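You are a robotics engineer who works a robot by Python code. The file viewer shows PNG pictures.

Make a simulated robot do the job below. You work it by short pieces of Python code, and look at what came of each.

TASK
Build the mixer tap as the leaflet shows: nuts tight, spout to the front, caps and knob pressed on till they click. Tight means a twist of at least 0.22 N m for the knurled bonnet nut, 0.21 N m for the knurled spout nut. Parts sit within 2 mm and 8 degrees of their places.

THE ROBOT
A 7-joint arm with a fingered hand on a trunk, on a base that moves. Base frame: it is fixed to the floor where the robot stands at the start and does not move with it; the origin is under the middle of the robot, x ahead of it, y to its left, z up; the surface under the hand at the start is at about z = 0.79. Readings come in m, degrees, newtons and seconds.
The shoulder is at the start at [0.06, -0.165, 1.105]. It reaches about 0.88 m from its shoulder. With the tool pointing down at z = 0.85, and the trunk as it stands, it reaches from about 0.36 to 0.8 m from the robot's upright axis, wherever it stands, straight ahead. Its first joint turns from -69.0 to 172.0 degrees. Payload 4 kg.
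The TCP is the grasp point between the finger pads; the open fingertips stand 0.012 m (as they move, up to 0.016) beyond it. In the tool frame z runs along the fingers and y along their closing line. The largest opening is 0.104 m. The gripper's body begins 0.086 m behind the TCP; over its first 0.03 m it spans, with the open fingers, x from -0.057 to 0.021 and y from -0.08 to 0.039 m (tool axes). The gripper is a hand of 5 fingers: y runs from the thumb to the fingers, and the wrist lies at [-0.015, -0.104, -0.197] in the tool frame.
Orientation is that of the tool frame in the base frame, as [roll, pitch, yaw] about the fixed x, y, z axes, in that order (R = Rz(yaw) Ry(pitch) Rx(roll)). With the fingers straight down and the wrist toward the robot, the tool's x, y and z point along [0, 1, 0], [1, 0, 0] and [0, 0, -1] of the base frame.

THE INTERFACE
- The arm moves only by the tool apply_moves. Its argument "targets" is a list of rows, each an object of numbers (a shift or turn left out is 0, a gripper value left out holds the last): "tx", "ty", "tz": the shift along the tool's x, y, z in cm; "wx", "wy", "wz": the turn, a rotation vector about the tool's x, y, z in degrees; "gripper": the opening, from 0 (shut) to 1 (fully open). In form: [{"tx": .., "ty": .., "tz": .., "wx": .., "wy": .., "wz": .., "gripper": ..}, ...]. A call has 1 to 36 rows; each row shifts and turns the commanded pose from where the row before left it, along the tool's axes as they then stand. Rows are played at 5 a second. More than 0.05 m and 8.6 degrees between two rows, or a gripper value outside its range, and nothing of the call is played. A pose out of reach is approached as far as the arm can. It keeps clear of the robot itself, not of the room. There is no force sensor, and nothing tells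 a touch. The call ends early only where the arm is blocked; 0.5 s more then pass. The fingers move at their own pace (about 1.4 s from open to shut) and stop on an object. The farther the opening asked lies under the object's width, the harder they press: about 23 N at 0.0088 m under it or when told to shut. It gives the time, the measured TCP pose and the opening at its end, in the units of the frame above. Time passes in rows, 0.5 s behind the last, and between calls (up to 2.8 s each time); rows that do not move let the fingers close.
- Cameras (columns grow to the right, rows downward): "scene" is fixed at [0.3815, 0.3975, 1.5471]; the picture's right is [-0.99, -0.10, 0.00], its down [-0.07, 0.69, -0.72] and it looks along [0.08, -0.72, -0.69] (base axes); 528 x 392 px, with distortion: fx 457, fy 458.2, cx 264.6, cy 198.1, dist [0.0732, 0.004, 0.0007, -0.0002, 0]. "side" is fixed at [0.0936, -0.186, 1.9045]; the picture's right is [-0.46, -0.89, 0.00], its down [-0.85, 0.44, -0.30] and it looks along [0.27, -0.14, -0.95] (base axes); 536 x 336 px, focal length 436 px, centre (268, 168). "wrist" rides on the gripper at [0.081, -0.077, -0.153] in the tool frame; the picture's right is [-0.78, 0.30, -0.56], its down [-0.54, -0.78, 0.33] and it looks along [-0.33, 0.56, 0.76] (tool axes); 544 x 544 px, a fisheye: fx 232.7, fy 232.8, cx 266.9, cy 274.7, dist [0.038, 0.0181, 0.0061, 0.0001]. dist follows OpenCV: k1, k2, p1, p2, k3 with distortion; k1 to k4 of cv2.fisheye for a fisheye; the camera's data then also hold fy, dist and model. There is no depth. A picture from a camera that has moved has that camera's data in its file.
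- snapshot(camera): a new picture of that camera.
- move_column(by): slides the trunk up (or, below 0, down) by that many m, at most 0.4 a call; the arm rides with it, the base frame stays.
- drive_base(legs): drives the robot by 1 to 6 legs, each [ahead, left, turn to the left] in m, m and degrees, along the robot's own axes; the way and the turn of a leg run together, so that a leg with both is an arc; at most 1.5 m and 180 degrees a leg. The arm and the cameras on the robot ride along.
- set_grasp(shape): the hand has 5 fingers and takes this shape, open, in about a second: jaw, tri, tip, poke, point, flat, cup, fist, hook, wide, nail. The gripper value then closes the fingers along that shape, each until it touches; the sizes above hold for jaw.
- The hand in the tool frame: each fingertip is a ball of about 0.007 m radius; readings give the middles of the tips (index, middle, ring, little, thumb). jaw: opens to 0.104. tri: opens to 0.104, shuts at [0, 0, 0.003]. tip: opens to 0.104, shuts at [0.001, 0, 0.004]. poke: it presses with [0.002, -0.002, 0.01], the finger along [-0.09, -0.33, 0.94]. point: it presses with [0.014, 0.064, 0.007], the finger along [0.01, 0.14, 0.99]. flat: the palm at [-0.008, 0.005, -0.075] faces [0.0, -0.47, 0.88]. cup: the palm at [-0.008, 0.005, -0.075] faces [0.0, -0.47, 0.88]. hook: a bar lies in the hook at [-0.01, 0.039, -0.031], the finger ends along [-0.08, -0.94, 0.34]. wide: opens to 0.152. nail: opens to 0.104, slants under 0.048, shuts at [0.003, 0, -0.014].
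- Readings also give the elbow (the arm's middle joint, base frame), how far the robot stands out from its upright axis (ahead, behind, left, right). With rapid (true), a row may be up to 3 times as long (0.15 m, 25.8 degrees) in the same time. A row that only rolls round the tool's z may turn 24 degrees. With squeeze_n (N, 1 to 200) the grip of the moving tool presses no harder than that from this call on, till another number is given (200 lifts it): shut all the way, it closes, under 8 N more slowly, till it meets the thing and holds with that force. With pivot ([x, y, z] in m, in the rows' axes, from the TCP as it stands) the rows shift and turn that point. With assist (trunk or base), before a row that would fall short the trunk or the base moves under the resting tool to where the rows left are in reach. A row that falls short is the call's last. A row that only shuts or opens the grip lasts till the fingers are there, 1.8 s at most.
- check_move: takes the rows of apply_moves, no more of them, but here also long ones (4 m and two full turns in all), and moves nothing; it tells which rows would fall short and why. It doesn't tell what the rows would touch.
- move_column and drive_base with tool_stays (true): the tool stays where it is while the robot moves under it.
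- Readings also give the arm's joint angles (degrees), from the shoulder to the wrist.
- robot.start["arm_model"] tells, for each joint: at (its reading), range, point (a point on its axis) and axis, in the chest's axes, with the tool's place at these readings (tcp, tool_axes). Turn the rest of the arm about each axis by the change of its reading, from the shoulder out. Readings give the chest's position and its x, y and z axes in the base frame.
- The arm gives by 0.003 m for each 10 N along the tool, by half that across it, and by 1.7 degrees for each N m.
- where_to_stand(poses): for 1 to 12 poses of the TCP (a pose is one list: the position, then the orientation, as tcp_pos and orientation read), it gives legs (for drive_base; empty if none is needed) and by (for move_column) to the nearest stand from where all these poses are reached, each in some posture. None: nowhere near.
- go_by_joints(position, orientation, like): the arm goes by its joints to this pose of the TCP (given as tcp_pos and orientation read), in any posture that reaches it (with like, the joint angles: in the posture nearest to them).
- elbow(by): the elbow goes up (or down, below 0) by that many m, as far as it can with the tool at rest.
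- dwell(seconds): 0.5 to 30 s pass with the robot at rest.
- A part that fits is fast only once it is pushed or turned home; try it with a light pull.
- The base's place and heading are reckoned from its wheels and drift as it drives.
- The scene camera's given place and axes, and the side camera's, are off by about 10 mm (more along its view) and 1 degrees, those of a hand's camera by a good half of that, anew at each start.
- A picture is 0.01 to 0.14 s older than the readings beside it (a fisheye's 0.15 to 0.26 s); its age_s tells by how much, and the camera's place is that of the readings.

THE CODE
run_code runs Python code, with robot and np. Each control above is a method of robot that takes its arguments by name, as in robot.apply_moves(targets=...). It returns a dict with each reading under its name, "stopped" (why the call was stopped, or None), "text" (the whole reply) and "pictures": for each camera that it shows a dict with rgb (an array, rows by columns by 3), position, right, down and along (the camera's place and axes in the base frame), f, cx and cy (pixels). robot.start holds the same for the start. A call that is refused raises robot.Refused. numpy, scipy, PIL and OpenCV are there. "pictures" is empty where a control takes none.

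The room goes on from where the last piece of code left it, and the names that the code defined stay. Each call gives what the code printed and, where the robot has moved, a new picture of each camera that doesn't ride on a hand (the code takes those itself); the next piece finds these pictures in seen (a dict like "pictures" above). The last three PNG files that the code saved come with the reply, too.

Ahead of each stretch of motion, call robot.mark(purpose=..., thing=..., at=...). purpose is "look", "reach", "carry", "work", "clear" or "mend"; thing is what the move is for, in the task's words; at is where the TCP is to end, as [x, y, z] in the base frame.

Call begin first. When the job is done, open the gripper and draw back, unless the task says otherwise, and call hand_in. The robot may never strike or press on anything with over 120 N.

Request:
begin()

```text
The code runs in /workdir/runs/start0.
t: 0.0
tcp_pos: [0.4762, -0.2142, 1.1479]
orientation: [-179.9, -0.1, 90.0]
width: 0.1036
shape: jaw
fingertips: [[0.0061, 0.0581, 0.0037], [-0.0108, 0.0582, 0.0034], [-0.0276, 0.0589, 0.0007], [-0.0432, 0.0568, -0.0192], [-0.0006, -0.0591, 0.0027]]
joint angles: [89.0, 52.9, -39.9, 113.3, -104.5, 114.4, -132.7]
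elbow: [0.276, -0.428, 1.1159]
trunk travel left (down, up): [-0.6, 0.31]
robot x, y, heading: [-0.005, 0.0013, 0.3]
stands out: [0.552, 0.24, 0.24, 0.513]
chest position: [0.0025, -0.0034, 1.1054]
chest axes: [[1.0, 0.0, -0.0022], [0.0, 1.0, 0.0031], [0.0022, -0.0031, 1.0]]
at 0 s; pictures: scene, side
```

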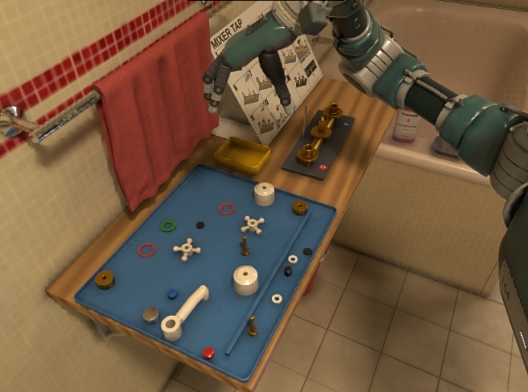

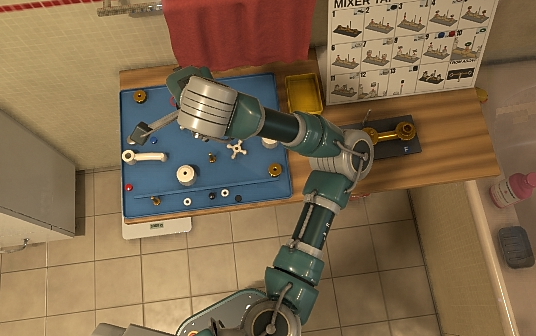

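```python
import numpy as np, cv2
from PIL import Image
print(robot.start.keys())
print(robot.start['arm_model'])
for k,p in robot.start['pictures'].items():
    print(k,{a:b for a,b in p.items() if a!='rgb'})
def save(img,name,s=1,box=None):
    im=Image.fromarray(img)
    if box: im=im.crop(box)
    im=im.resize((int(im.width*s),int(im.height*s)),Image.BICUBIC)
    im.save(name)
P0=robot.start['pictures']
save(P0['scene']['rgb'],'scene0.png',3)
save(P0['side']['rgb'],'side0.png',3)
w=robot.snapshot(camera='wrist')
print(w['text'])
W0=w['pictures']['wrist']
print({a:b for a,b in W0.items() if a!='rgb'})
save(W0['rgb'],'wrist0.png',2.5)
```

```text
dict_keys(['stopped', 'text', 't', 'tcp_pos', 'orientation', 'width', 'shape', 'fingertips', 'joint angles', 'elbow', 'trunk travel left (down, up)', 'robot x, y, heading', 'stands out', 'chest position', 'chest axes', 'pictures', 'arm_model'])
{'at': [89.04, 52.89, -39.93, 113.27, -104.52, 114.39, -132.73], 'range': [[-66.0, 170.0], [-23.0, 147.0], [-147.0, 147.0], [2.0, 144.0], [-164.0, 164.0], [-115.0, 115.0], [-172.0, 172.0]], 'point': [[0.0575, -0.0916, 0.0003], [0.0575, -0.1616, 0.0005], [0.1191, -0.243, -0.0001], [0.2731, -0.425, 0.0135], [0.3131, -0.3676, 0.091], [0.3658, -0.2212, 0.2431], [0.3991, -0.2214, 0.1993]], 'axis': [[0.0, -1.0, 0.0031], [-0.0146, -0.0031, -0.9999], [0.6033, -0.7975, -0.0064], [-0.6021, -0.4607, 0.6521], [0.2421, 0.6729, 0.699], [-0.5856, 0.6758, -0.4477], [0.6046, -0.0038, -0.7965]], 'slides': [False, False, False, False, False, False, False], 'tcp': [0.4709, -0.2072, 0.0461], 'tool_axes': [[-0.0007, 1.0, -0.0054], [1.0, 0.0007, 0.0035], [0.0035, -0.0054, -1.0]]}
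scene {'position': array([0.3815, 0.3975, 1.5471]), 'right': array([-0.9945, -0.1043,  0.    ]), 'down': array([-0.0721,  0.6869, -0.7232]), 'along': array([ 0.0755, -0.7193, -0.6906]), 'f': 457.0, 'cx': 264.6, 'cy': 198.1, 'fy': 458.2, 'dist': array([ 0.0732,  0.004 ,  0.0007, -0.0002,  0.    ]), 'model': 'radial', 'age_s': 0.046}
wrist {'position': array([ 0.3991, -0.1326,  1.3011]), 'right': array([ 0.2966, -0.7769,  0.5553]), 'down': array([-0.7767, -0.5346, -0.333 ]), 'along': array([ 0.5556, -0.3325, -0.762 ]), 'f': 232.7, 'cx': 266.9, 'cy': 274.7, 'fy': 232.8, 'dist': array([0.038 , 0.0181, 0.0061, 0.0001]), 'model': 'fisheye', 'age_s': 0.244}
side {'position': array([ 0.0936, -0.186 ,  1.9045]), 'right': array([-0.4591, -0.8884,  0.    ]), 'down': array([-0.8464,  0.4374, -0.3038]), 'along': array([ 0.2699, -0.1395, -0.9527]), 'f': 436.4, 'cx': 268.0, 'cy': 168.0, 'age_s': 0.03}
taken
{'position': array([ 0.3991, -0.1326,  1.3011]), 'right': array([ 0.2966, -0.7769,  0.5553]), 'down': array([-0.7767, -0.5346, -0.333 ]), 'along': array([ 0.5556, -0.3325, -0.762 ]), 'f': 232.7, 'cx': 266.9, 'cy': 274.7, 'fy': 232.8, 'dist': array([0.038 , 0.0181, 0.0061, 0.0001]), 'model': 'fisheye', 'age_s': 0.244}
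at 0 s; pictures: scene0.png, side0.png, wrist0.png
```

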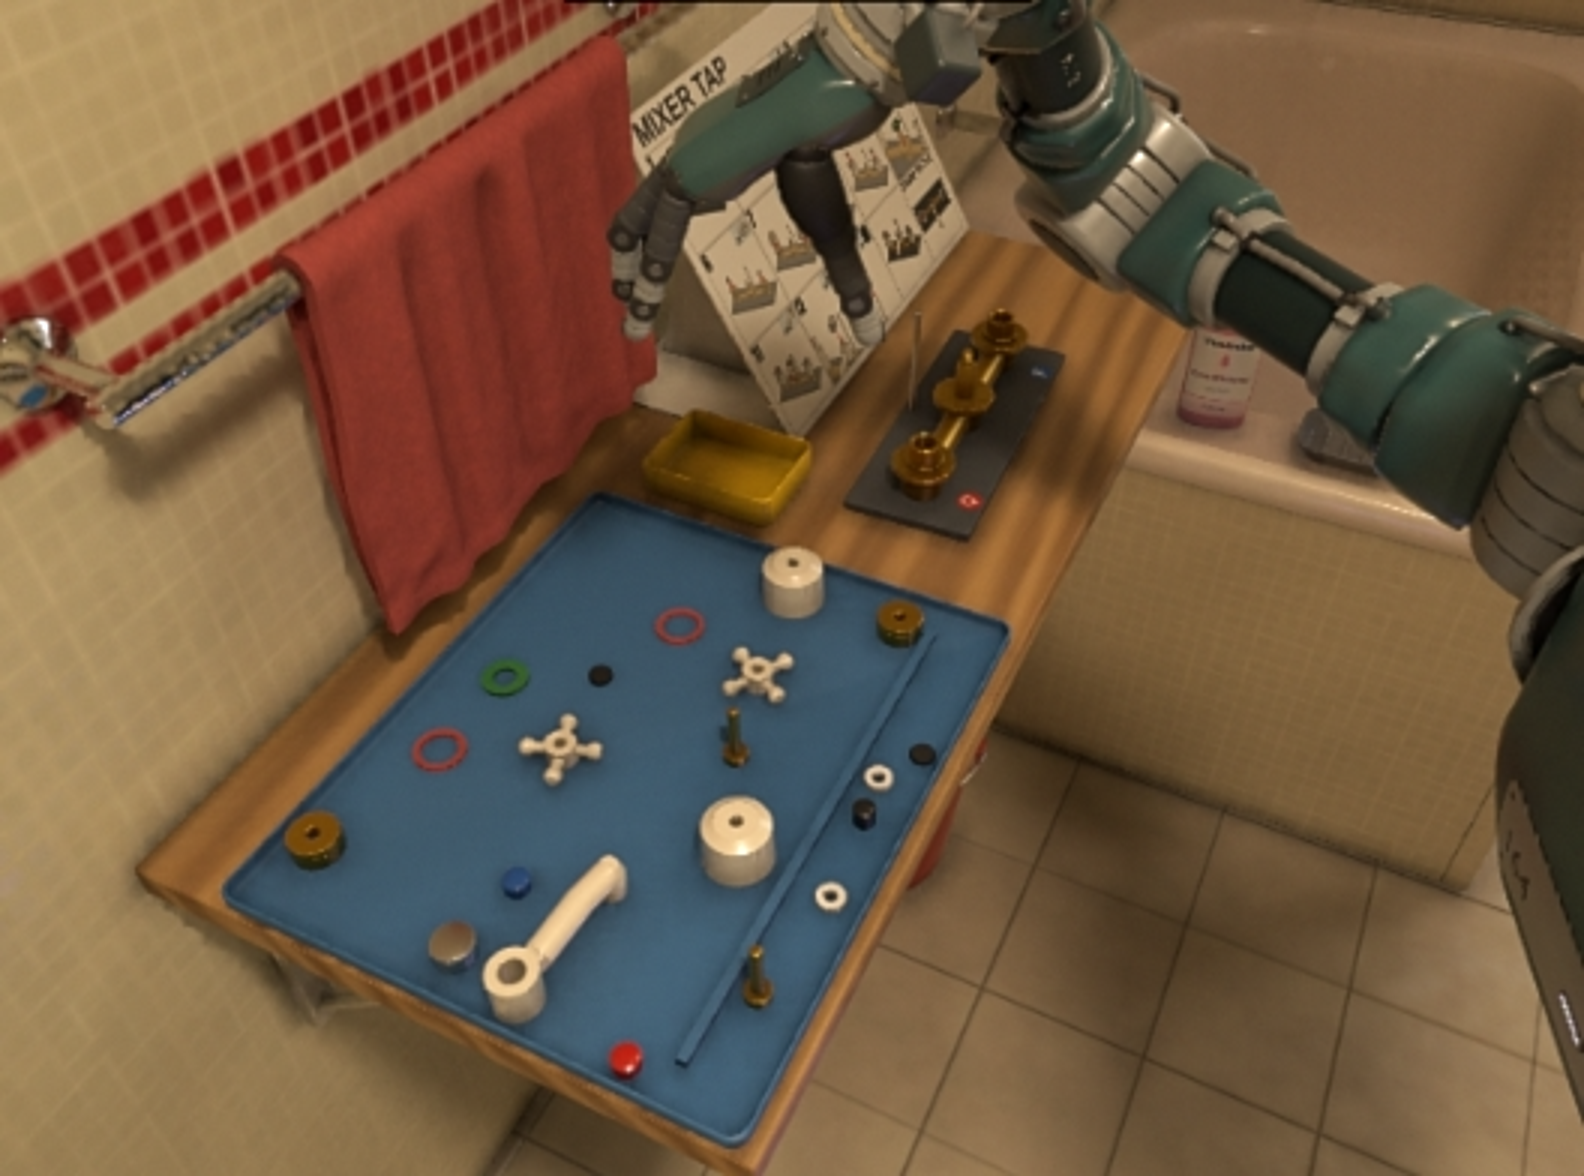

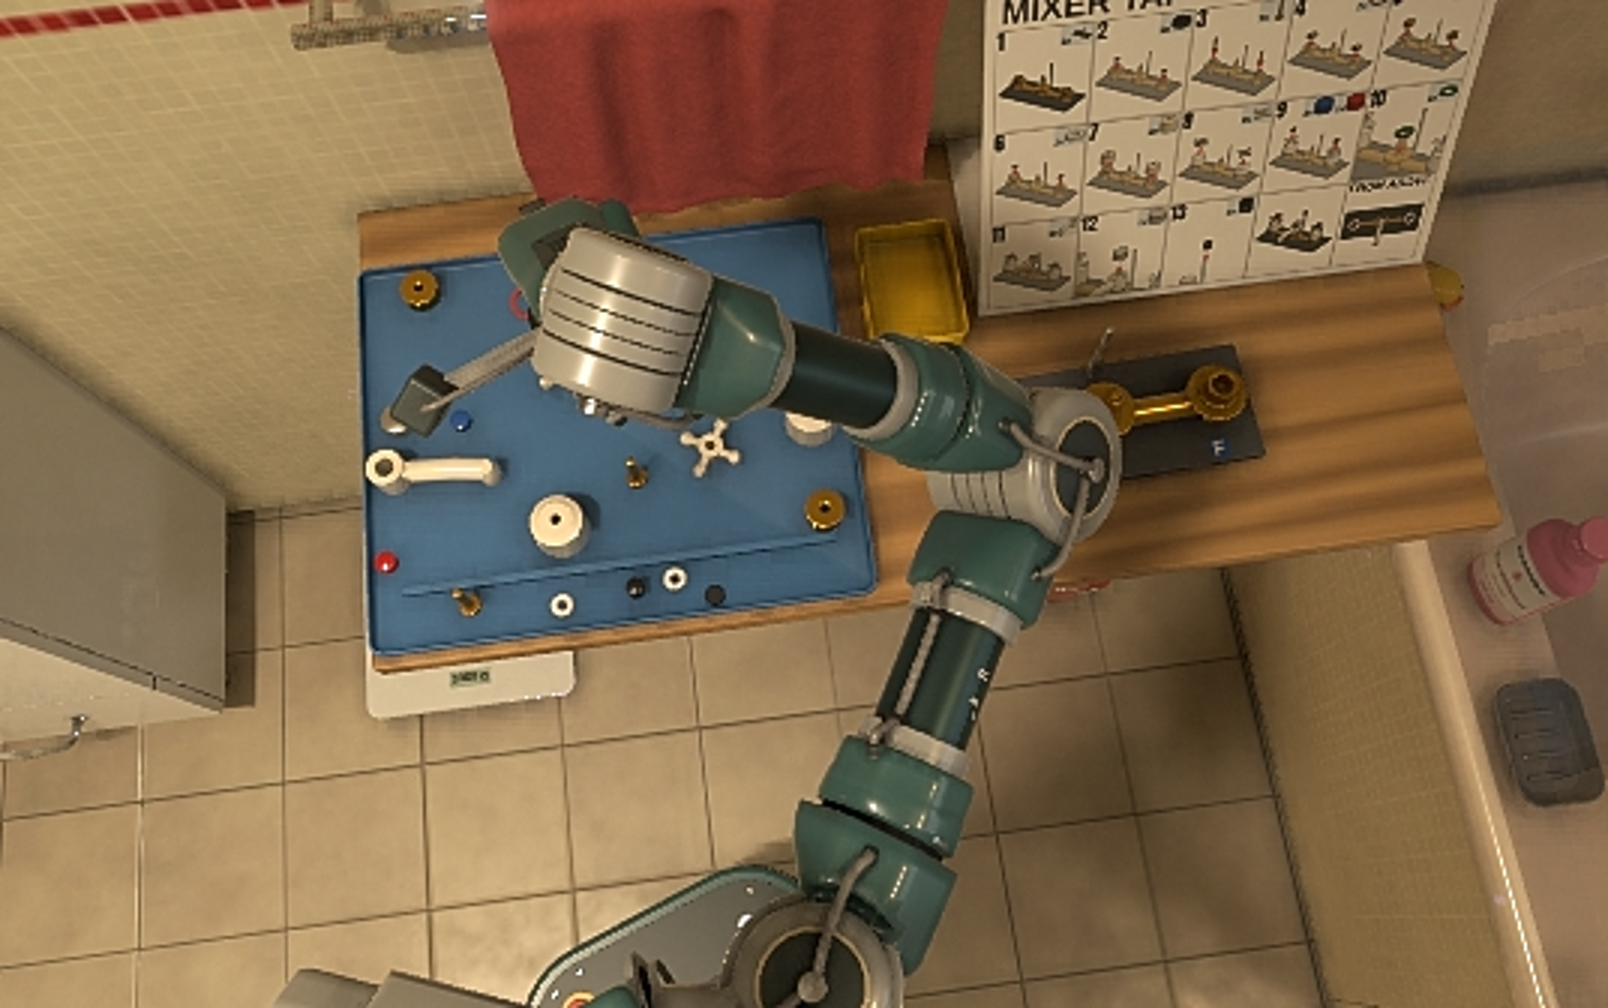

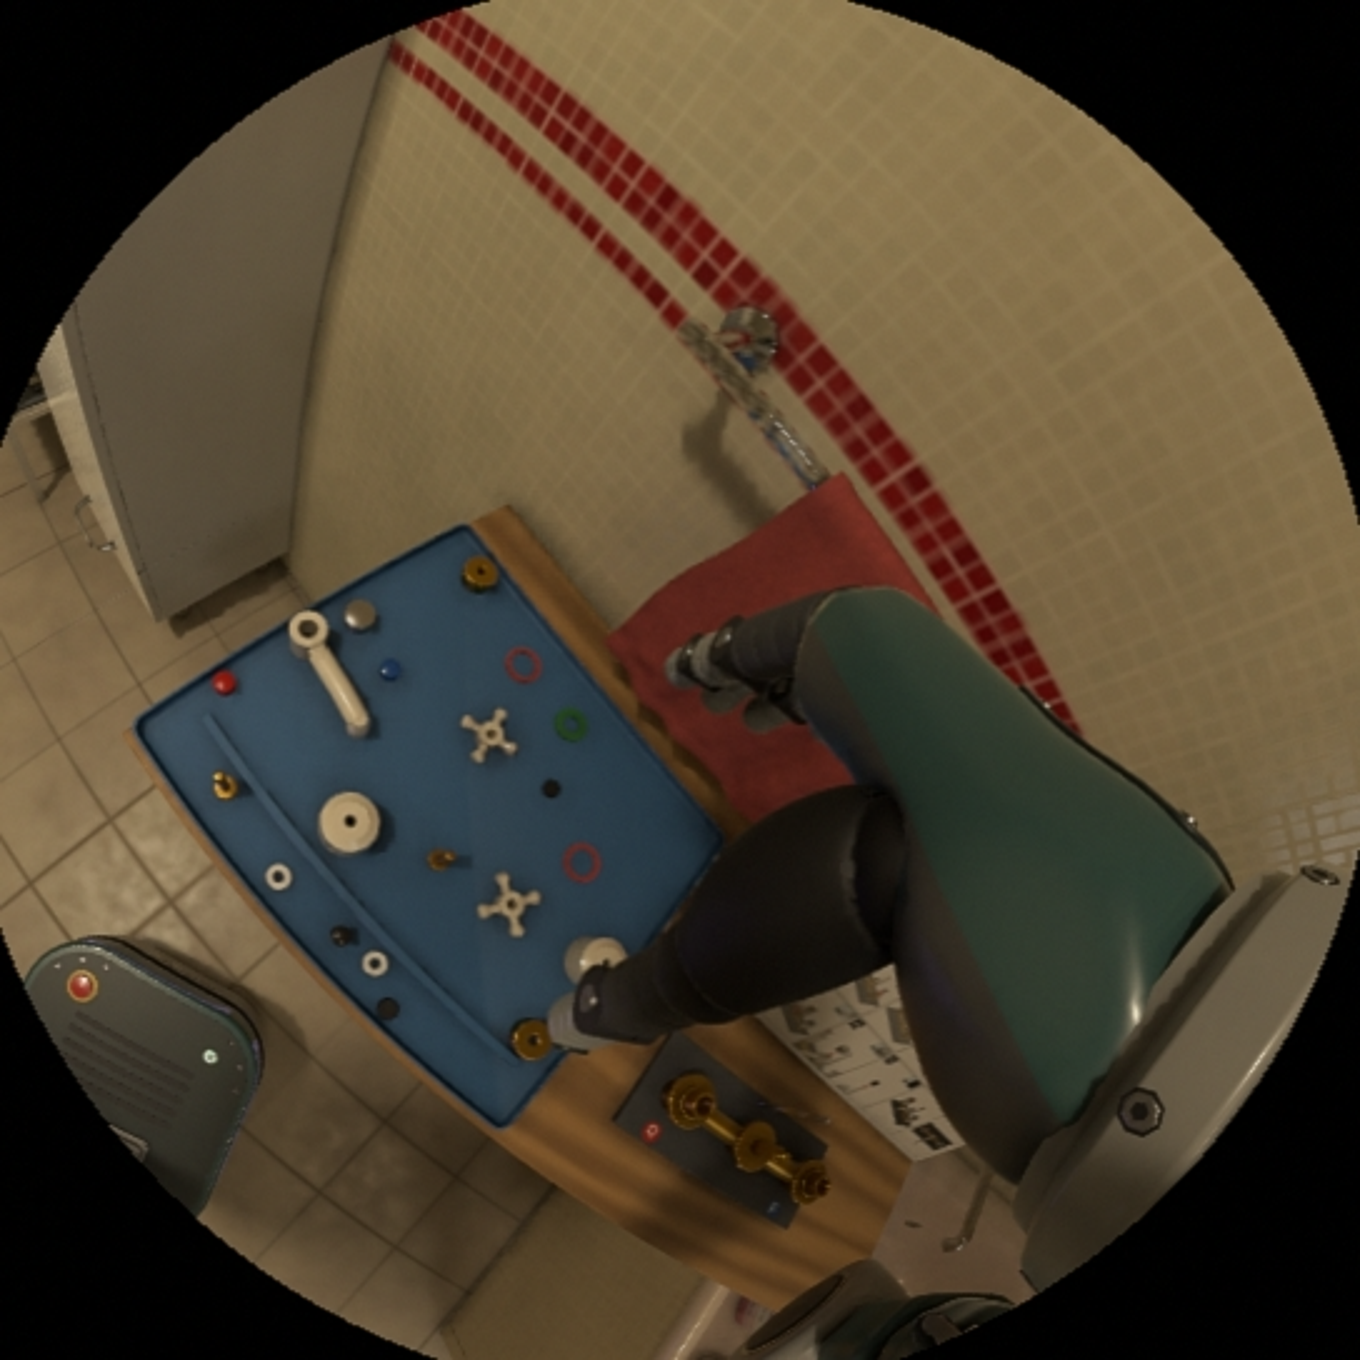

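```python
save(P0['side']['rgb'],'leaf.png',8,(320,0,505,110))
save(P0['scene']['rgb'],'body.png',9,(270,90,370,190))
save(P0['scene']['rgb'],'mat.png',5,(60,155,345,390))
```

```text
at 0 s; pictures: leaf.png, body.png, mat.png
```

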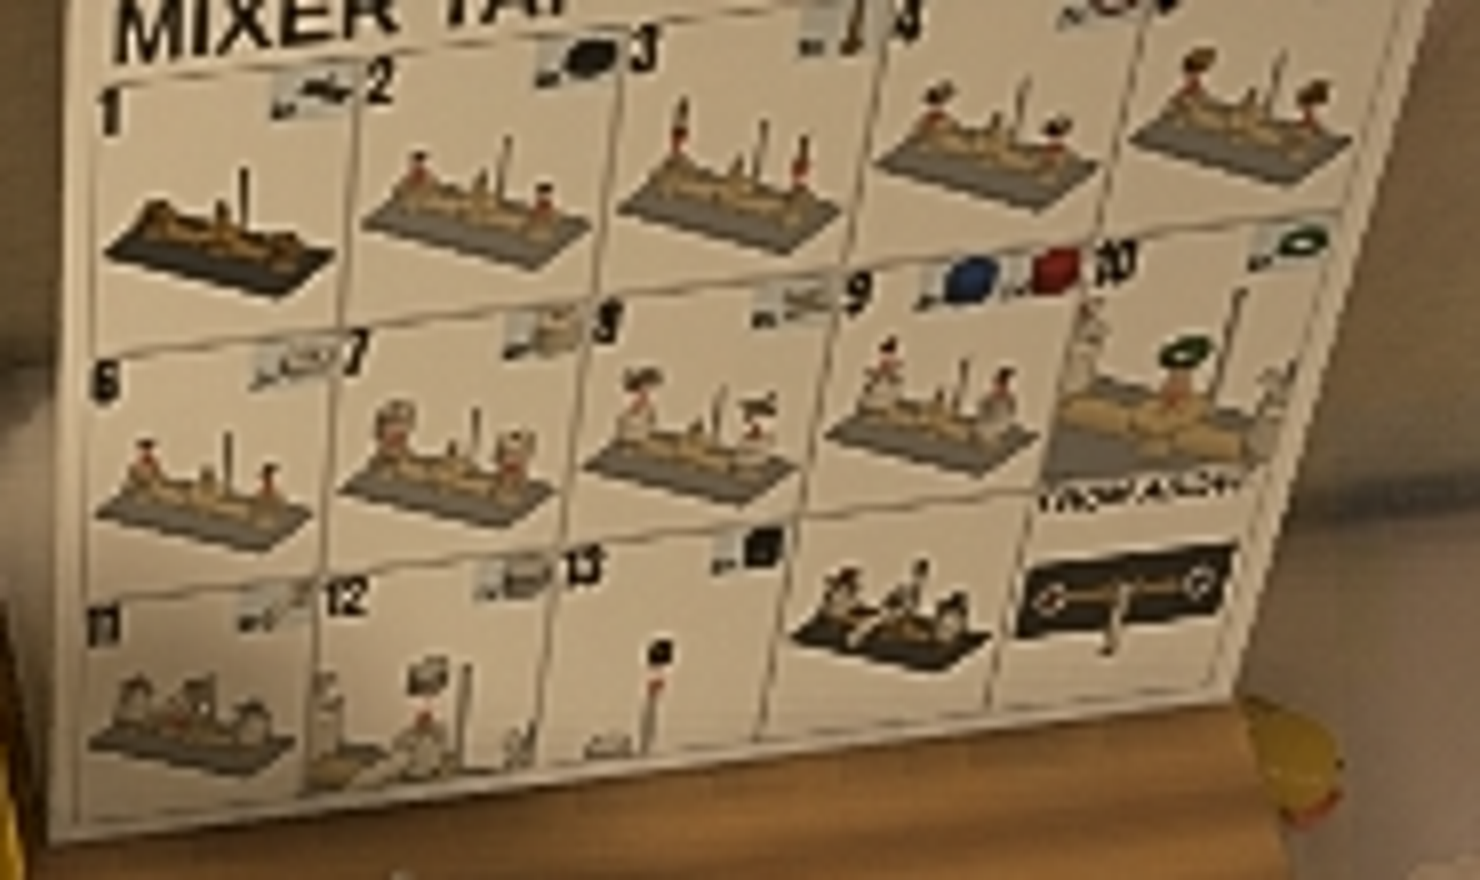

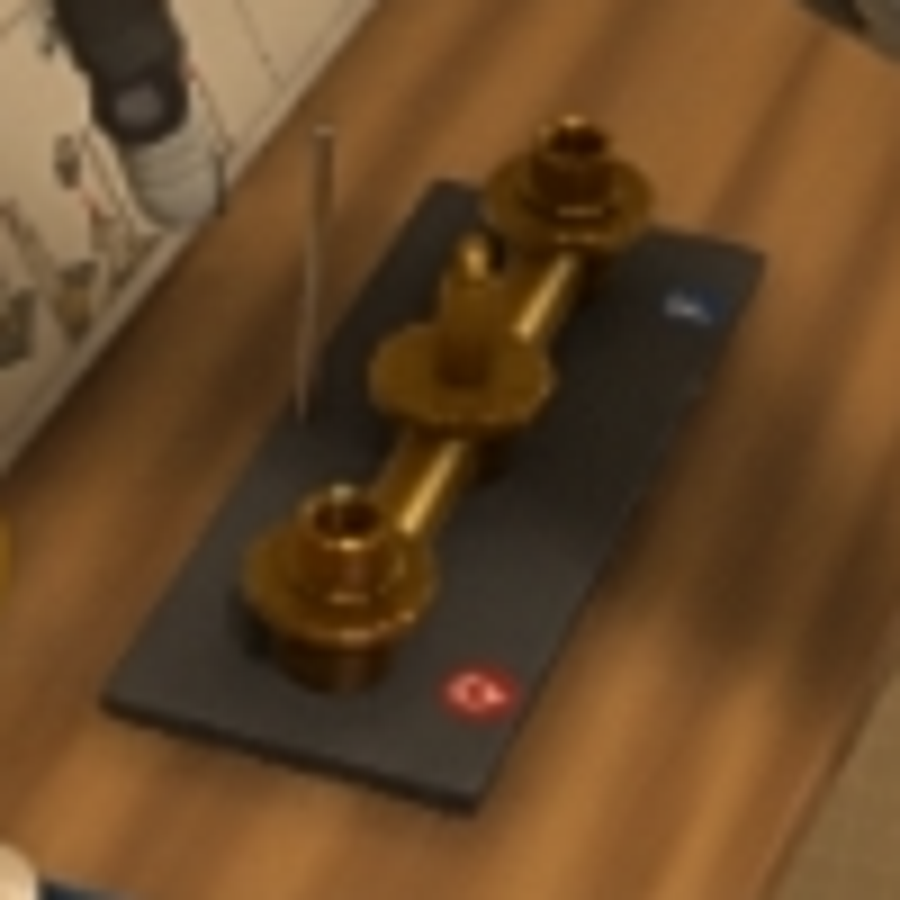

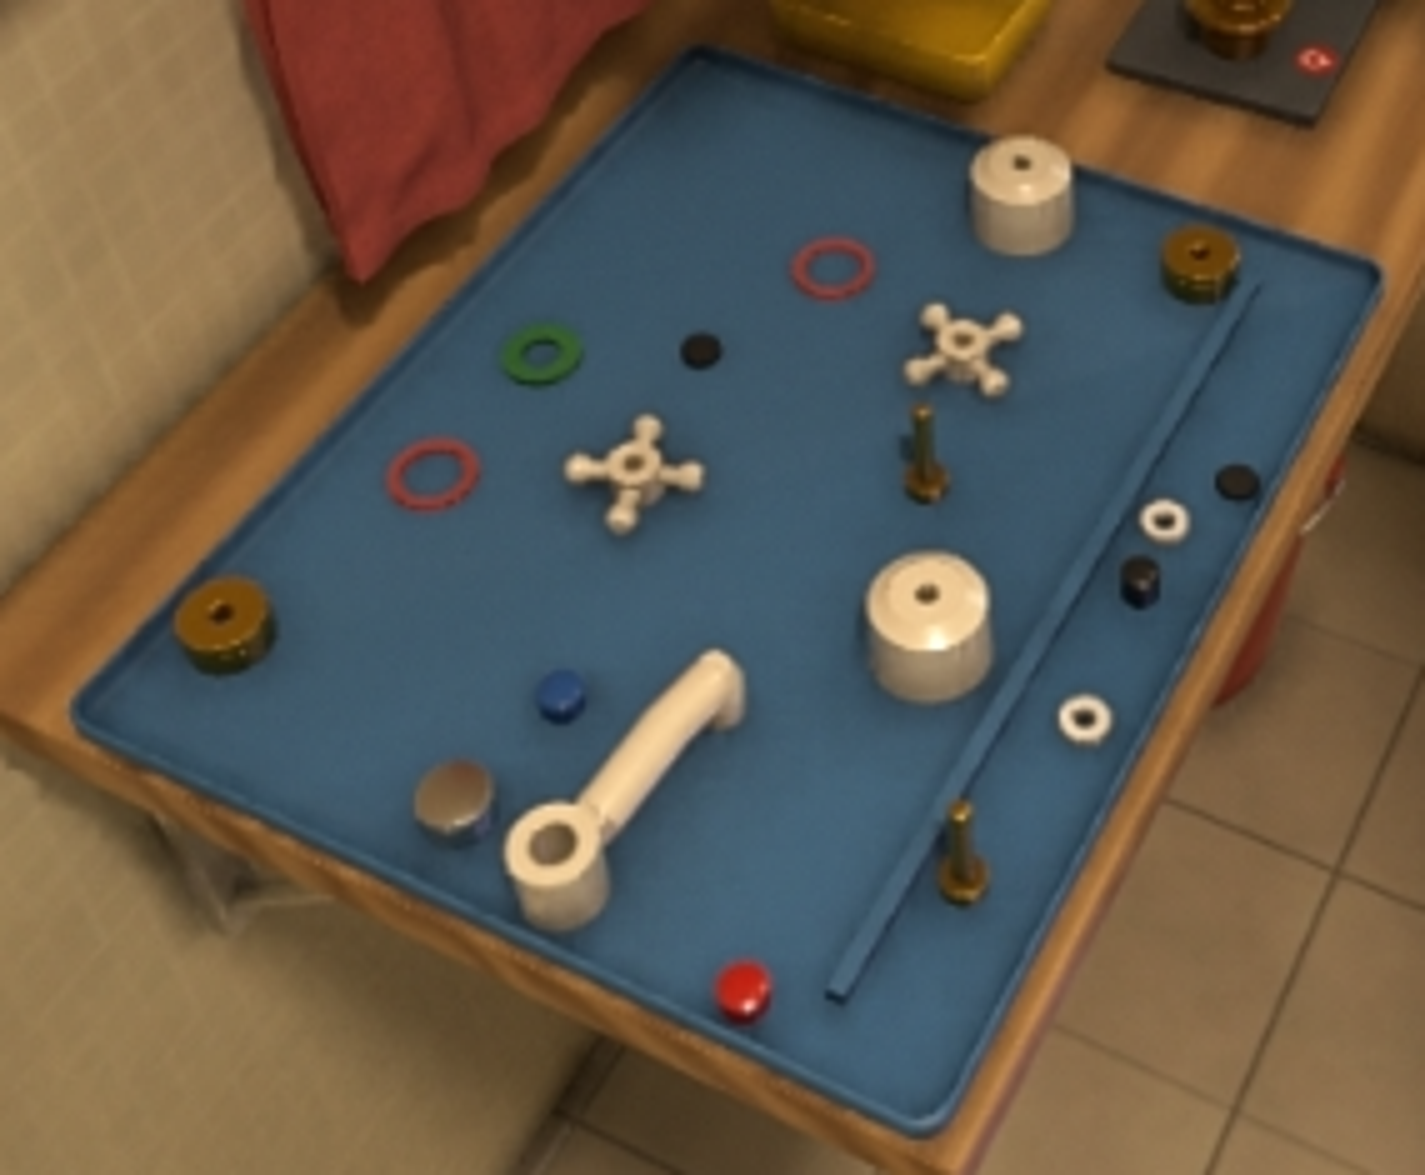

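```python
lib = r'''
import numpy as np, cv2, pickle
from PIL import Image, ImageDraw
from scipy.spatial.transform import Rotation as Rot, Slerp
from scipy.optimize import least_squares
np.set_printoptions(precision=4,suppress=True,linewidth=160)
def Rrpy(o): return Rot.from_euler('xyz',o,degrees=True).as_matrix()
def rpy(R): return Rot.from_matrix(R).as_euler('xyz',degrees=True)
def rv(v): return Rot.from_rotvec(np.asarray(v,float)).as_matrix()
def Rz(a): return rv([0,0,np.radians(a)])
def orth(M):
    u,_,vt=np.linalg.svd(M); return u@vt
def camRp(p):
    return orth(np.array([p['right'],p['down'],p['along']]).T), np.array(p['position'],float)
def intr(p):
    return dict(fx=p['f'],fy=p.get('fy',p['f']),cx=p['cx'],cy=p['cy'],dist=p.get('dist',None),model=p.get('model','pin'))
def projc(K,Xc):
    Xc=np.atleast_2d(Xc)
    if K['model']=='fisheye':
        r=np.hypot(Xc[:,0],Xc[:,1])+1e-12; th=np.arctan2(r,Xc[:,2]); k=K['dist']
        td=th*(1+k[0]*th**2+k[1]*th**4+k[2]*th**6+k[3]*th**8)
        x=Xc[:,0]/r*td; y=Xc[:,1]/r*td
    else:
        x=Xc[:,0]/Xc[:,2]; y=Xc[:,1]/Xc[:,2]
        if K['dist'] is not None:
            k1,k2,p1,p2,k3=K['dist']; r2=x*x+y*y; g=1+k1*r2+k2*r2**2+k3*r2**3
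            x,y=x*g+2*p1*x*y+p2*(r2+2*x*x), y*g+p1*(r2+2*y*y)+2*p2*x*y
    return np.stack([K['fx']*x+K['cx'],K['fy']*y+K['cy']],1)
def rayc(K,uv):
    uv=np.atleast_2d(np.asarray(uv,float))
    x=(uv[:,0]-K['cx'])/K['fx']; y=(uv[:,1]-K['cy'])/K['fy']
    if K['model']=='fisheye':
        td=np.hypot(x,y)+1e-12; th=td.copy(); k=K['dist']
        for _ in range(30):
            f=th*(1+k[0]*th**2+k[1]*th**4+k[2]*th**6+k[3]*th**8)-td
            th-=f/(1+3*k[0]*th**2+5*k[1]*th**4+7*k[2]*th**6+9*k[3]*th**8)
        d=np.stack([x/td*np.sin(th),y/td*np.sin(th),np.cos(th)],1)
    else:
        x0,y0=x.copy(),y.copy()
        if K['dist'] is not None:
            k1,k2,p1,p2,k3=K['dist']
            for _ in range(30):
                r2=x*x+y*y; g=1+k1*r2+k2*r2**2+k3*r2**3
                x=(x0-(2*p1*x*y+p2*(r2+2*x*x)))/g; y=(y0-(p1*(r2+2*y*y)+2*p2*x*y))/g
        d=np.stack([x,y,np.ones_like(x)],1); d/=np.linalg.norm(d,axis=1)[:,None]
    return d
class Cam:
    def __init__(s,K,R,p,rgb=None): s.K,s.R,s.p,s.rgb=K,R,np.asarray(p,float),rgb
    def proj(s,X): return projc(s.K,(np.atleast_2d(X)-s.p)@s.R)
    def ray(s,uv): return rayc(s.K,uv)@s.R.T
    def onz(s,uv,z):
        d=s.ray(uv); t=(z-s.p[2])/d[:,2]; return s.p+d*t[:,None]
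def rawcam(p):
    R,t=camRp(p); return Cam(intr(p),R,t,p['rgb'])
def tri(cams,uvs):
    A=np.zeros((3,3)); b=np.zeros(3)
    for c,uv in zip(cams,uvs):
        d=c.ray(uv)[0]; M=np.eye(3)-np.outer(d,d); A+=M; b+=M@c.p
    X=np.linalg.solve(A,b)
    return X,[np.round(c.proj(X)[0]-np.asarray(uv),1) for c,uv in zip(cams,uvs)]
def save(img,name,s=1,box=None):
    im=Image.fromarray(img)
    if box: im=im.crop(box)
    im=im.resize((int(im.width*s),int(im.height*s)),Image.BICUBIC)
    im.save(name)
def ortho(c,x0,x1,y0,y1,z,res=0.0005,img=None):
    # top view: up = +x, left = +y
    xs=np.arange(x1,x0,-res); ys=np.arange(y1,y0,-res)
    X,Y=np.meshgrid(xs,ys,indexing='ij')
    uv=c.proj(np.stack([X.ravel(),Y.ravel(),np.full(X.size,z)],1)).astype(np.float32)
    return cv2.remap(c.rgb if img is None else img,uv[:,0].reshape(X.shape),uv[:,1].reshape(X.shape),cv2.INTER_CUBIC)
'''
open('lib.py','w').write(lib); exec(lib)
cS=rawcam(P0['scene']); cD=rawcam(P0['side']); cW=rawcam(W0)
# rough pixel coordinates (from enlarged pictures)
def sc(u,v): return ((u+.5)/3-.5,(v+.5)/3-.5)
def wr(u,v): return ((u+.5)/2.5-.5,(v+.5)/2.5-.5)
pts={
'nutA':(sc(313,832),sc(419,288),wr(481,571)),
'nutB':(sc(900,617),sc(825,508),wr(534,1040)),
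'wash1':(sc(830,895),sc(562,604),wr(278,876)),
'wash2':(sc(878,776),sc(675,578),wr(375,963)),
'seal1':(sc(922,753),sc(714,595),wr(388,1008)),
'seal2':(sc(600,675),None,wr(551,789)),
'red':(sc(626,1057),sc(385,562),wr(224,682)),
'blue':(sc(516,880),sc(461,420),wr(390,669)),
'shroud1':(sc(736,821),sc(555,519),wr(350,821)),
'shroud2':(sc(793,563),None,None),
'cross1':(sc(560,743),None,wr(490,734)),
'cross2':(sc(757,669),sc(710,445),wr(512,904)),
'spout':(sc(511,971),sc(384,466),wr(308,628)),
'ring1':(sc(440,749),None,wr(523,665)),
'ring2':(sc(680,626),None,wr(582,862)),
'green':(sc(505,677),None,wr(570,724)),
'snut':(sc(452,942),None,wr(360,614)),
'knob':(sc(864,809),sc(637,587),wr(340,935)),
'hot':(sc(925,443),None,wr(700,1105)),
'cold':(sc(1002,317),sc(1222,381),wr(822,1186)),
'rodtop':(sc(918,314),sc(1109,330),wr(829,1121)),
'C':(sc(969,501),None,wr(653,1131)),
'F':(sc(1039,373),sc(1218,447),wr(774,1208)),
}
for k,v in pts.items():
    cs=[c for c,u in zip((cS,cD,cW),v) if u]; us=[u for u in v if u]
    if len(cs)>1: print(k,*tri(cs,us))
    else: print(k,cs[0].onz(us[0],0.835))
```

```text
nutA [ 0.7538 -0.1179  0.8048] [array([0.1, 0.5]), array([-1.8,  2.4]), array([3.5, 0.3])]
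nutB [ 0.3814 -0.3517  0.8159] [array([-0.8, -1. ]), array([-0.9,  4.6]), array([ 4. , -2.1])]
wash1 [ 0.4131 -0.1095  0.8037] [array([-0.6, -2.2]), array([-2.3,  4.8]), array([ 5. , -1.2])]
wash2 [ 0.3885 -0.207   0.8048] [array([-0.7, -1.6]), array([-1.8,  4.7]), array([ 4.7, -1.6])]
seal1 [ 0.3596 -0.2307  0.8048] [array([-0.9, -1.6]), array([-1.6,  4.7]), array([ 4.4, -1.5])]
seal2 [ 0.5934 -0.2766  0.8022] [array([1.6, 0.8]), array([ 1. , -1.3])]
red [0.52   0.0117 0.8035] [array([ 0.1, -2.1]), array([-2.6,  4.1]), array([ 4.7, -0.4])]
blue [ 0.6147 -0.0998  0.7987] [array([ 0.1, -0.4]), array([-1.9,  3.5]), array([ 4.5, -0.4])]
shroud1 [ 0.4762 -0.1381  0.8316] [array([-0.2, -1.2]), array([-1.8,  4.4]), array([ 5. , -1.4])]
shroud2 [[ 0.4644 -0.3798  0.835 ]]
cross1 [ 0.6041 -0.1998  0.8144] [array([1.7, 0.8]), array([ 1.1, -1.3])]
cross2 [ 0.4826 -0.2897  0.8108] [array([-0.4, -0.4]), array([-0.8,  4.1]), array([ 4.1, -1.8])]
spout [ 0.5943 -0.0234  0.8223] [array([ 0.2, -1.2]), array([-2.5,  3.9]), array([ 4.9, -0.2])]
ring1 [ 0.6912 -0.1979  0.7994] [array([1.5, 0.9]), array([ 1., -1.])]
ring2 [ 0.5433 -0.3317  0.8045] [array([1.3, 0.5]), array([ 0.8, -1.1])]
green [ 0.6625 -0.267   0.8023] [array([1.5, 0.9]), array([ 1.1, -1.1])]
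snut [ 0.6347 -0.0422  0.8109] [array([1.7, 0.8]), array([ 1. , -1.1])]
knob [ 0.3957 -0.1734  0.8102] [array([-0.5, -1.5]), array([-2.3,  4.6]), array([ 5.3, -1.1])]
hot [ 0.3677 -0.4771  0.8844] [array([ 0.9, -0.1]), array([ 0.1, -1. ])]
cold [ 0.3101 -0.6997  0.8636] [array([-1.3, -0.3]), array([-0.1,  5.6]), array([ 3.5, -2.4])]
rodtop [ 0.3839 -0.62    0.9123] [array([-0.4, -0.4]), array([0.2, 4.4]), array([ 2.7, -2.8])]
C [ 0.328  -0.4839  0.823 ] [array([ 0.7, -0.2]), array([ 0. , -0.8])]
F [ 0.2703 -0.6864  0.816 ] [array([-1. , -0.8]), array([-0.3,  5.1]), array([ 2.9, -2.3])]
at 0 s; pictures: none, as the robot has not moved
```

```python
print(w.keys())
print({k:v for k,v in w.items() if k not in('pictures',)})
print([m for m in dir(robot) if not m.startswith('_')])
o=ortho(cD,0.15,0.9,-0.95,0.15,0.79,0.0008); Image.fromarray(o).save('o1.png')
o=ortho(cS,0.15,0.9,-0.95,0.15,0.79,0.0008); Image.fromarray(o).save('o2.png')
o=ortho(cW,0.15,0.9,-0.95,0.15,0.79,0.0008); Image.fromarray(o).save('o3.png')
print(repr(robot.start['tcp_pos']),repr(robot.start['orientation']),W0['position'].tolist(),W0['right'].tolist())
```

```text
dict_keys(['stopped', 'text', 'taken', 'pictures'])
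{'stopped': None, 'text': 'taken', 'taken': ''}
['Refused', 'start']
[0.4762, -0.2142, 1.1479] [-179.9, -0.1, 90.0] [0.3991, -0.1326, 1.3011] [0.2966, -0.7769, 0.5553]
at 0 s; pictures: o1.png, o2.png, o3.png
```

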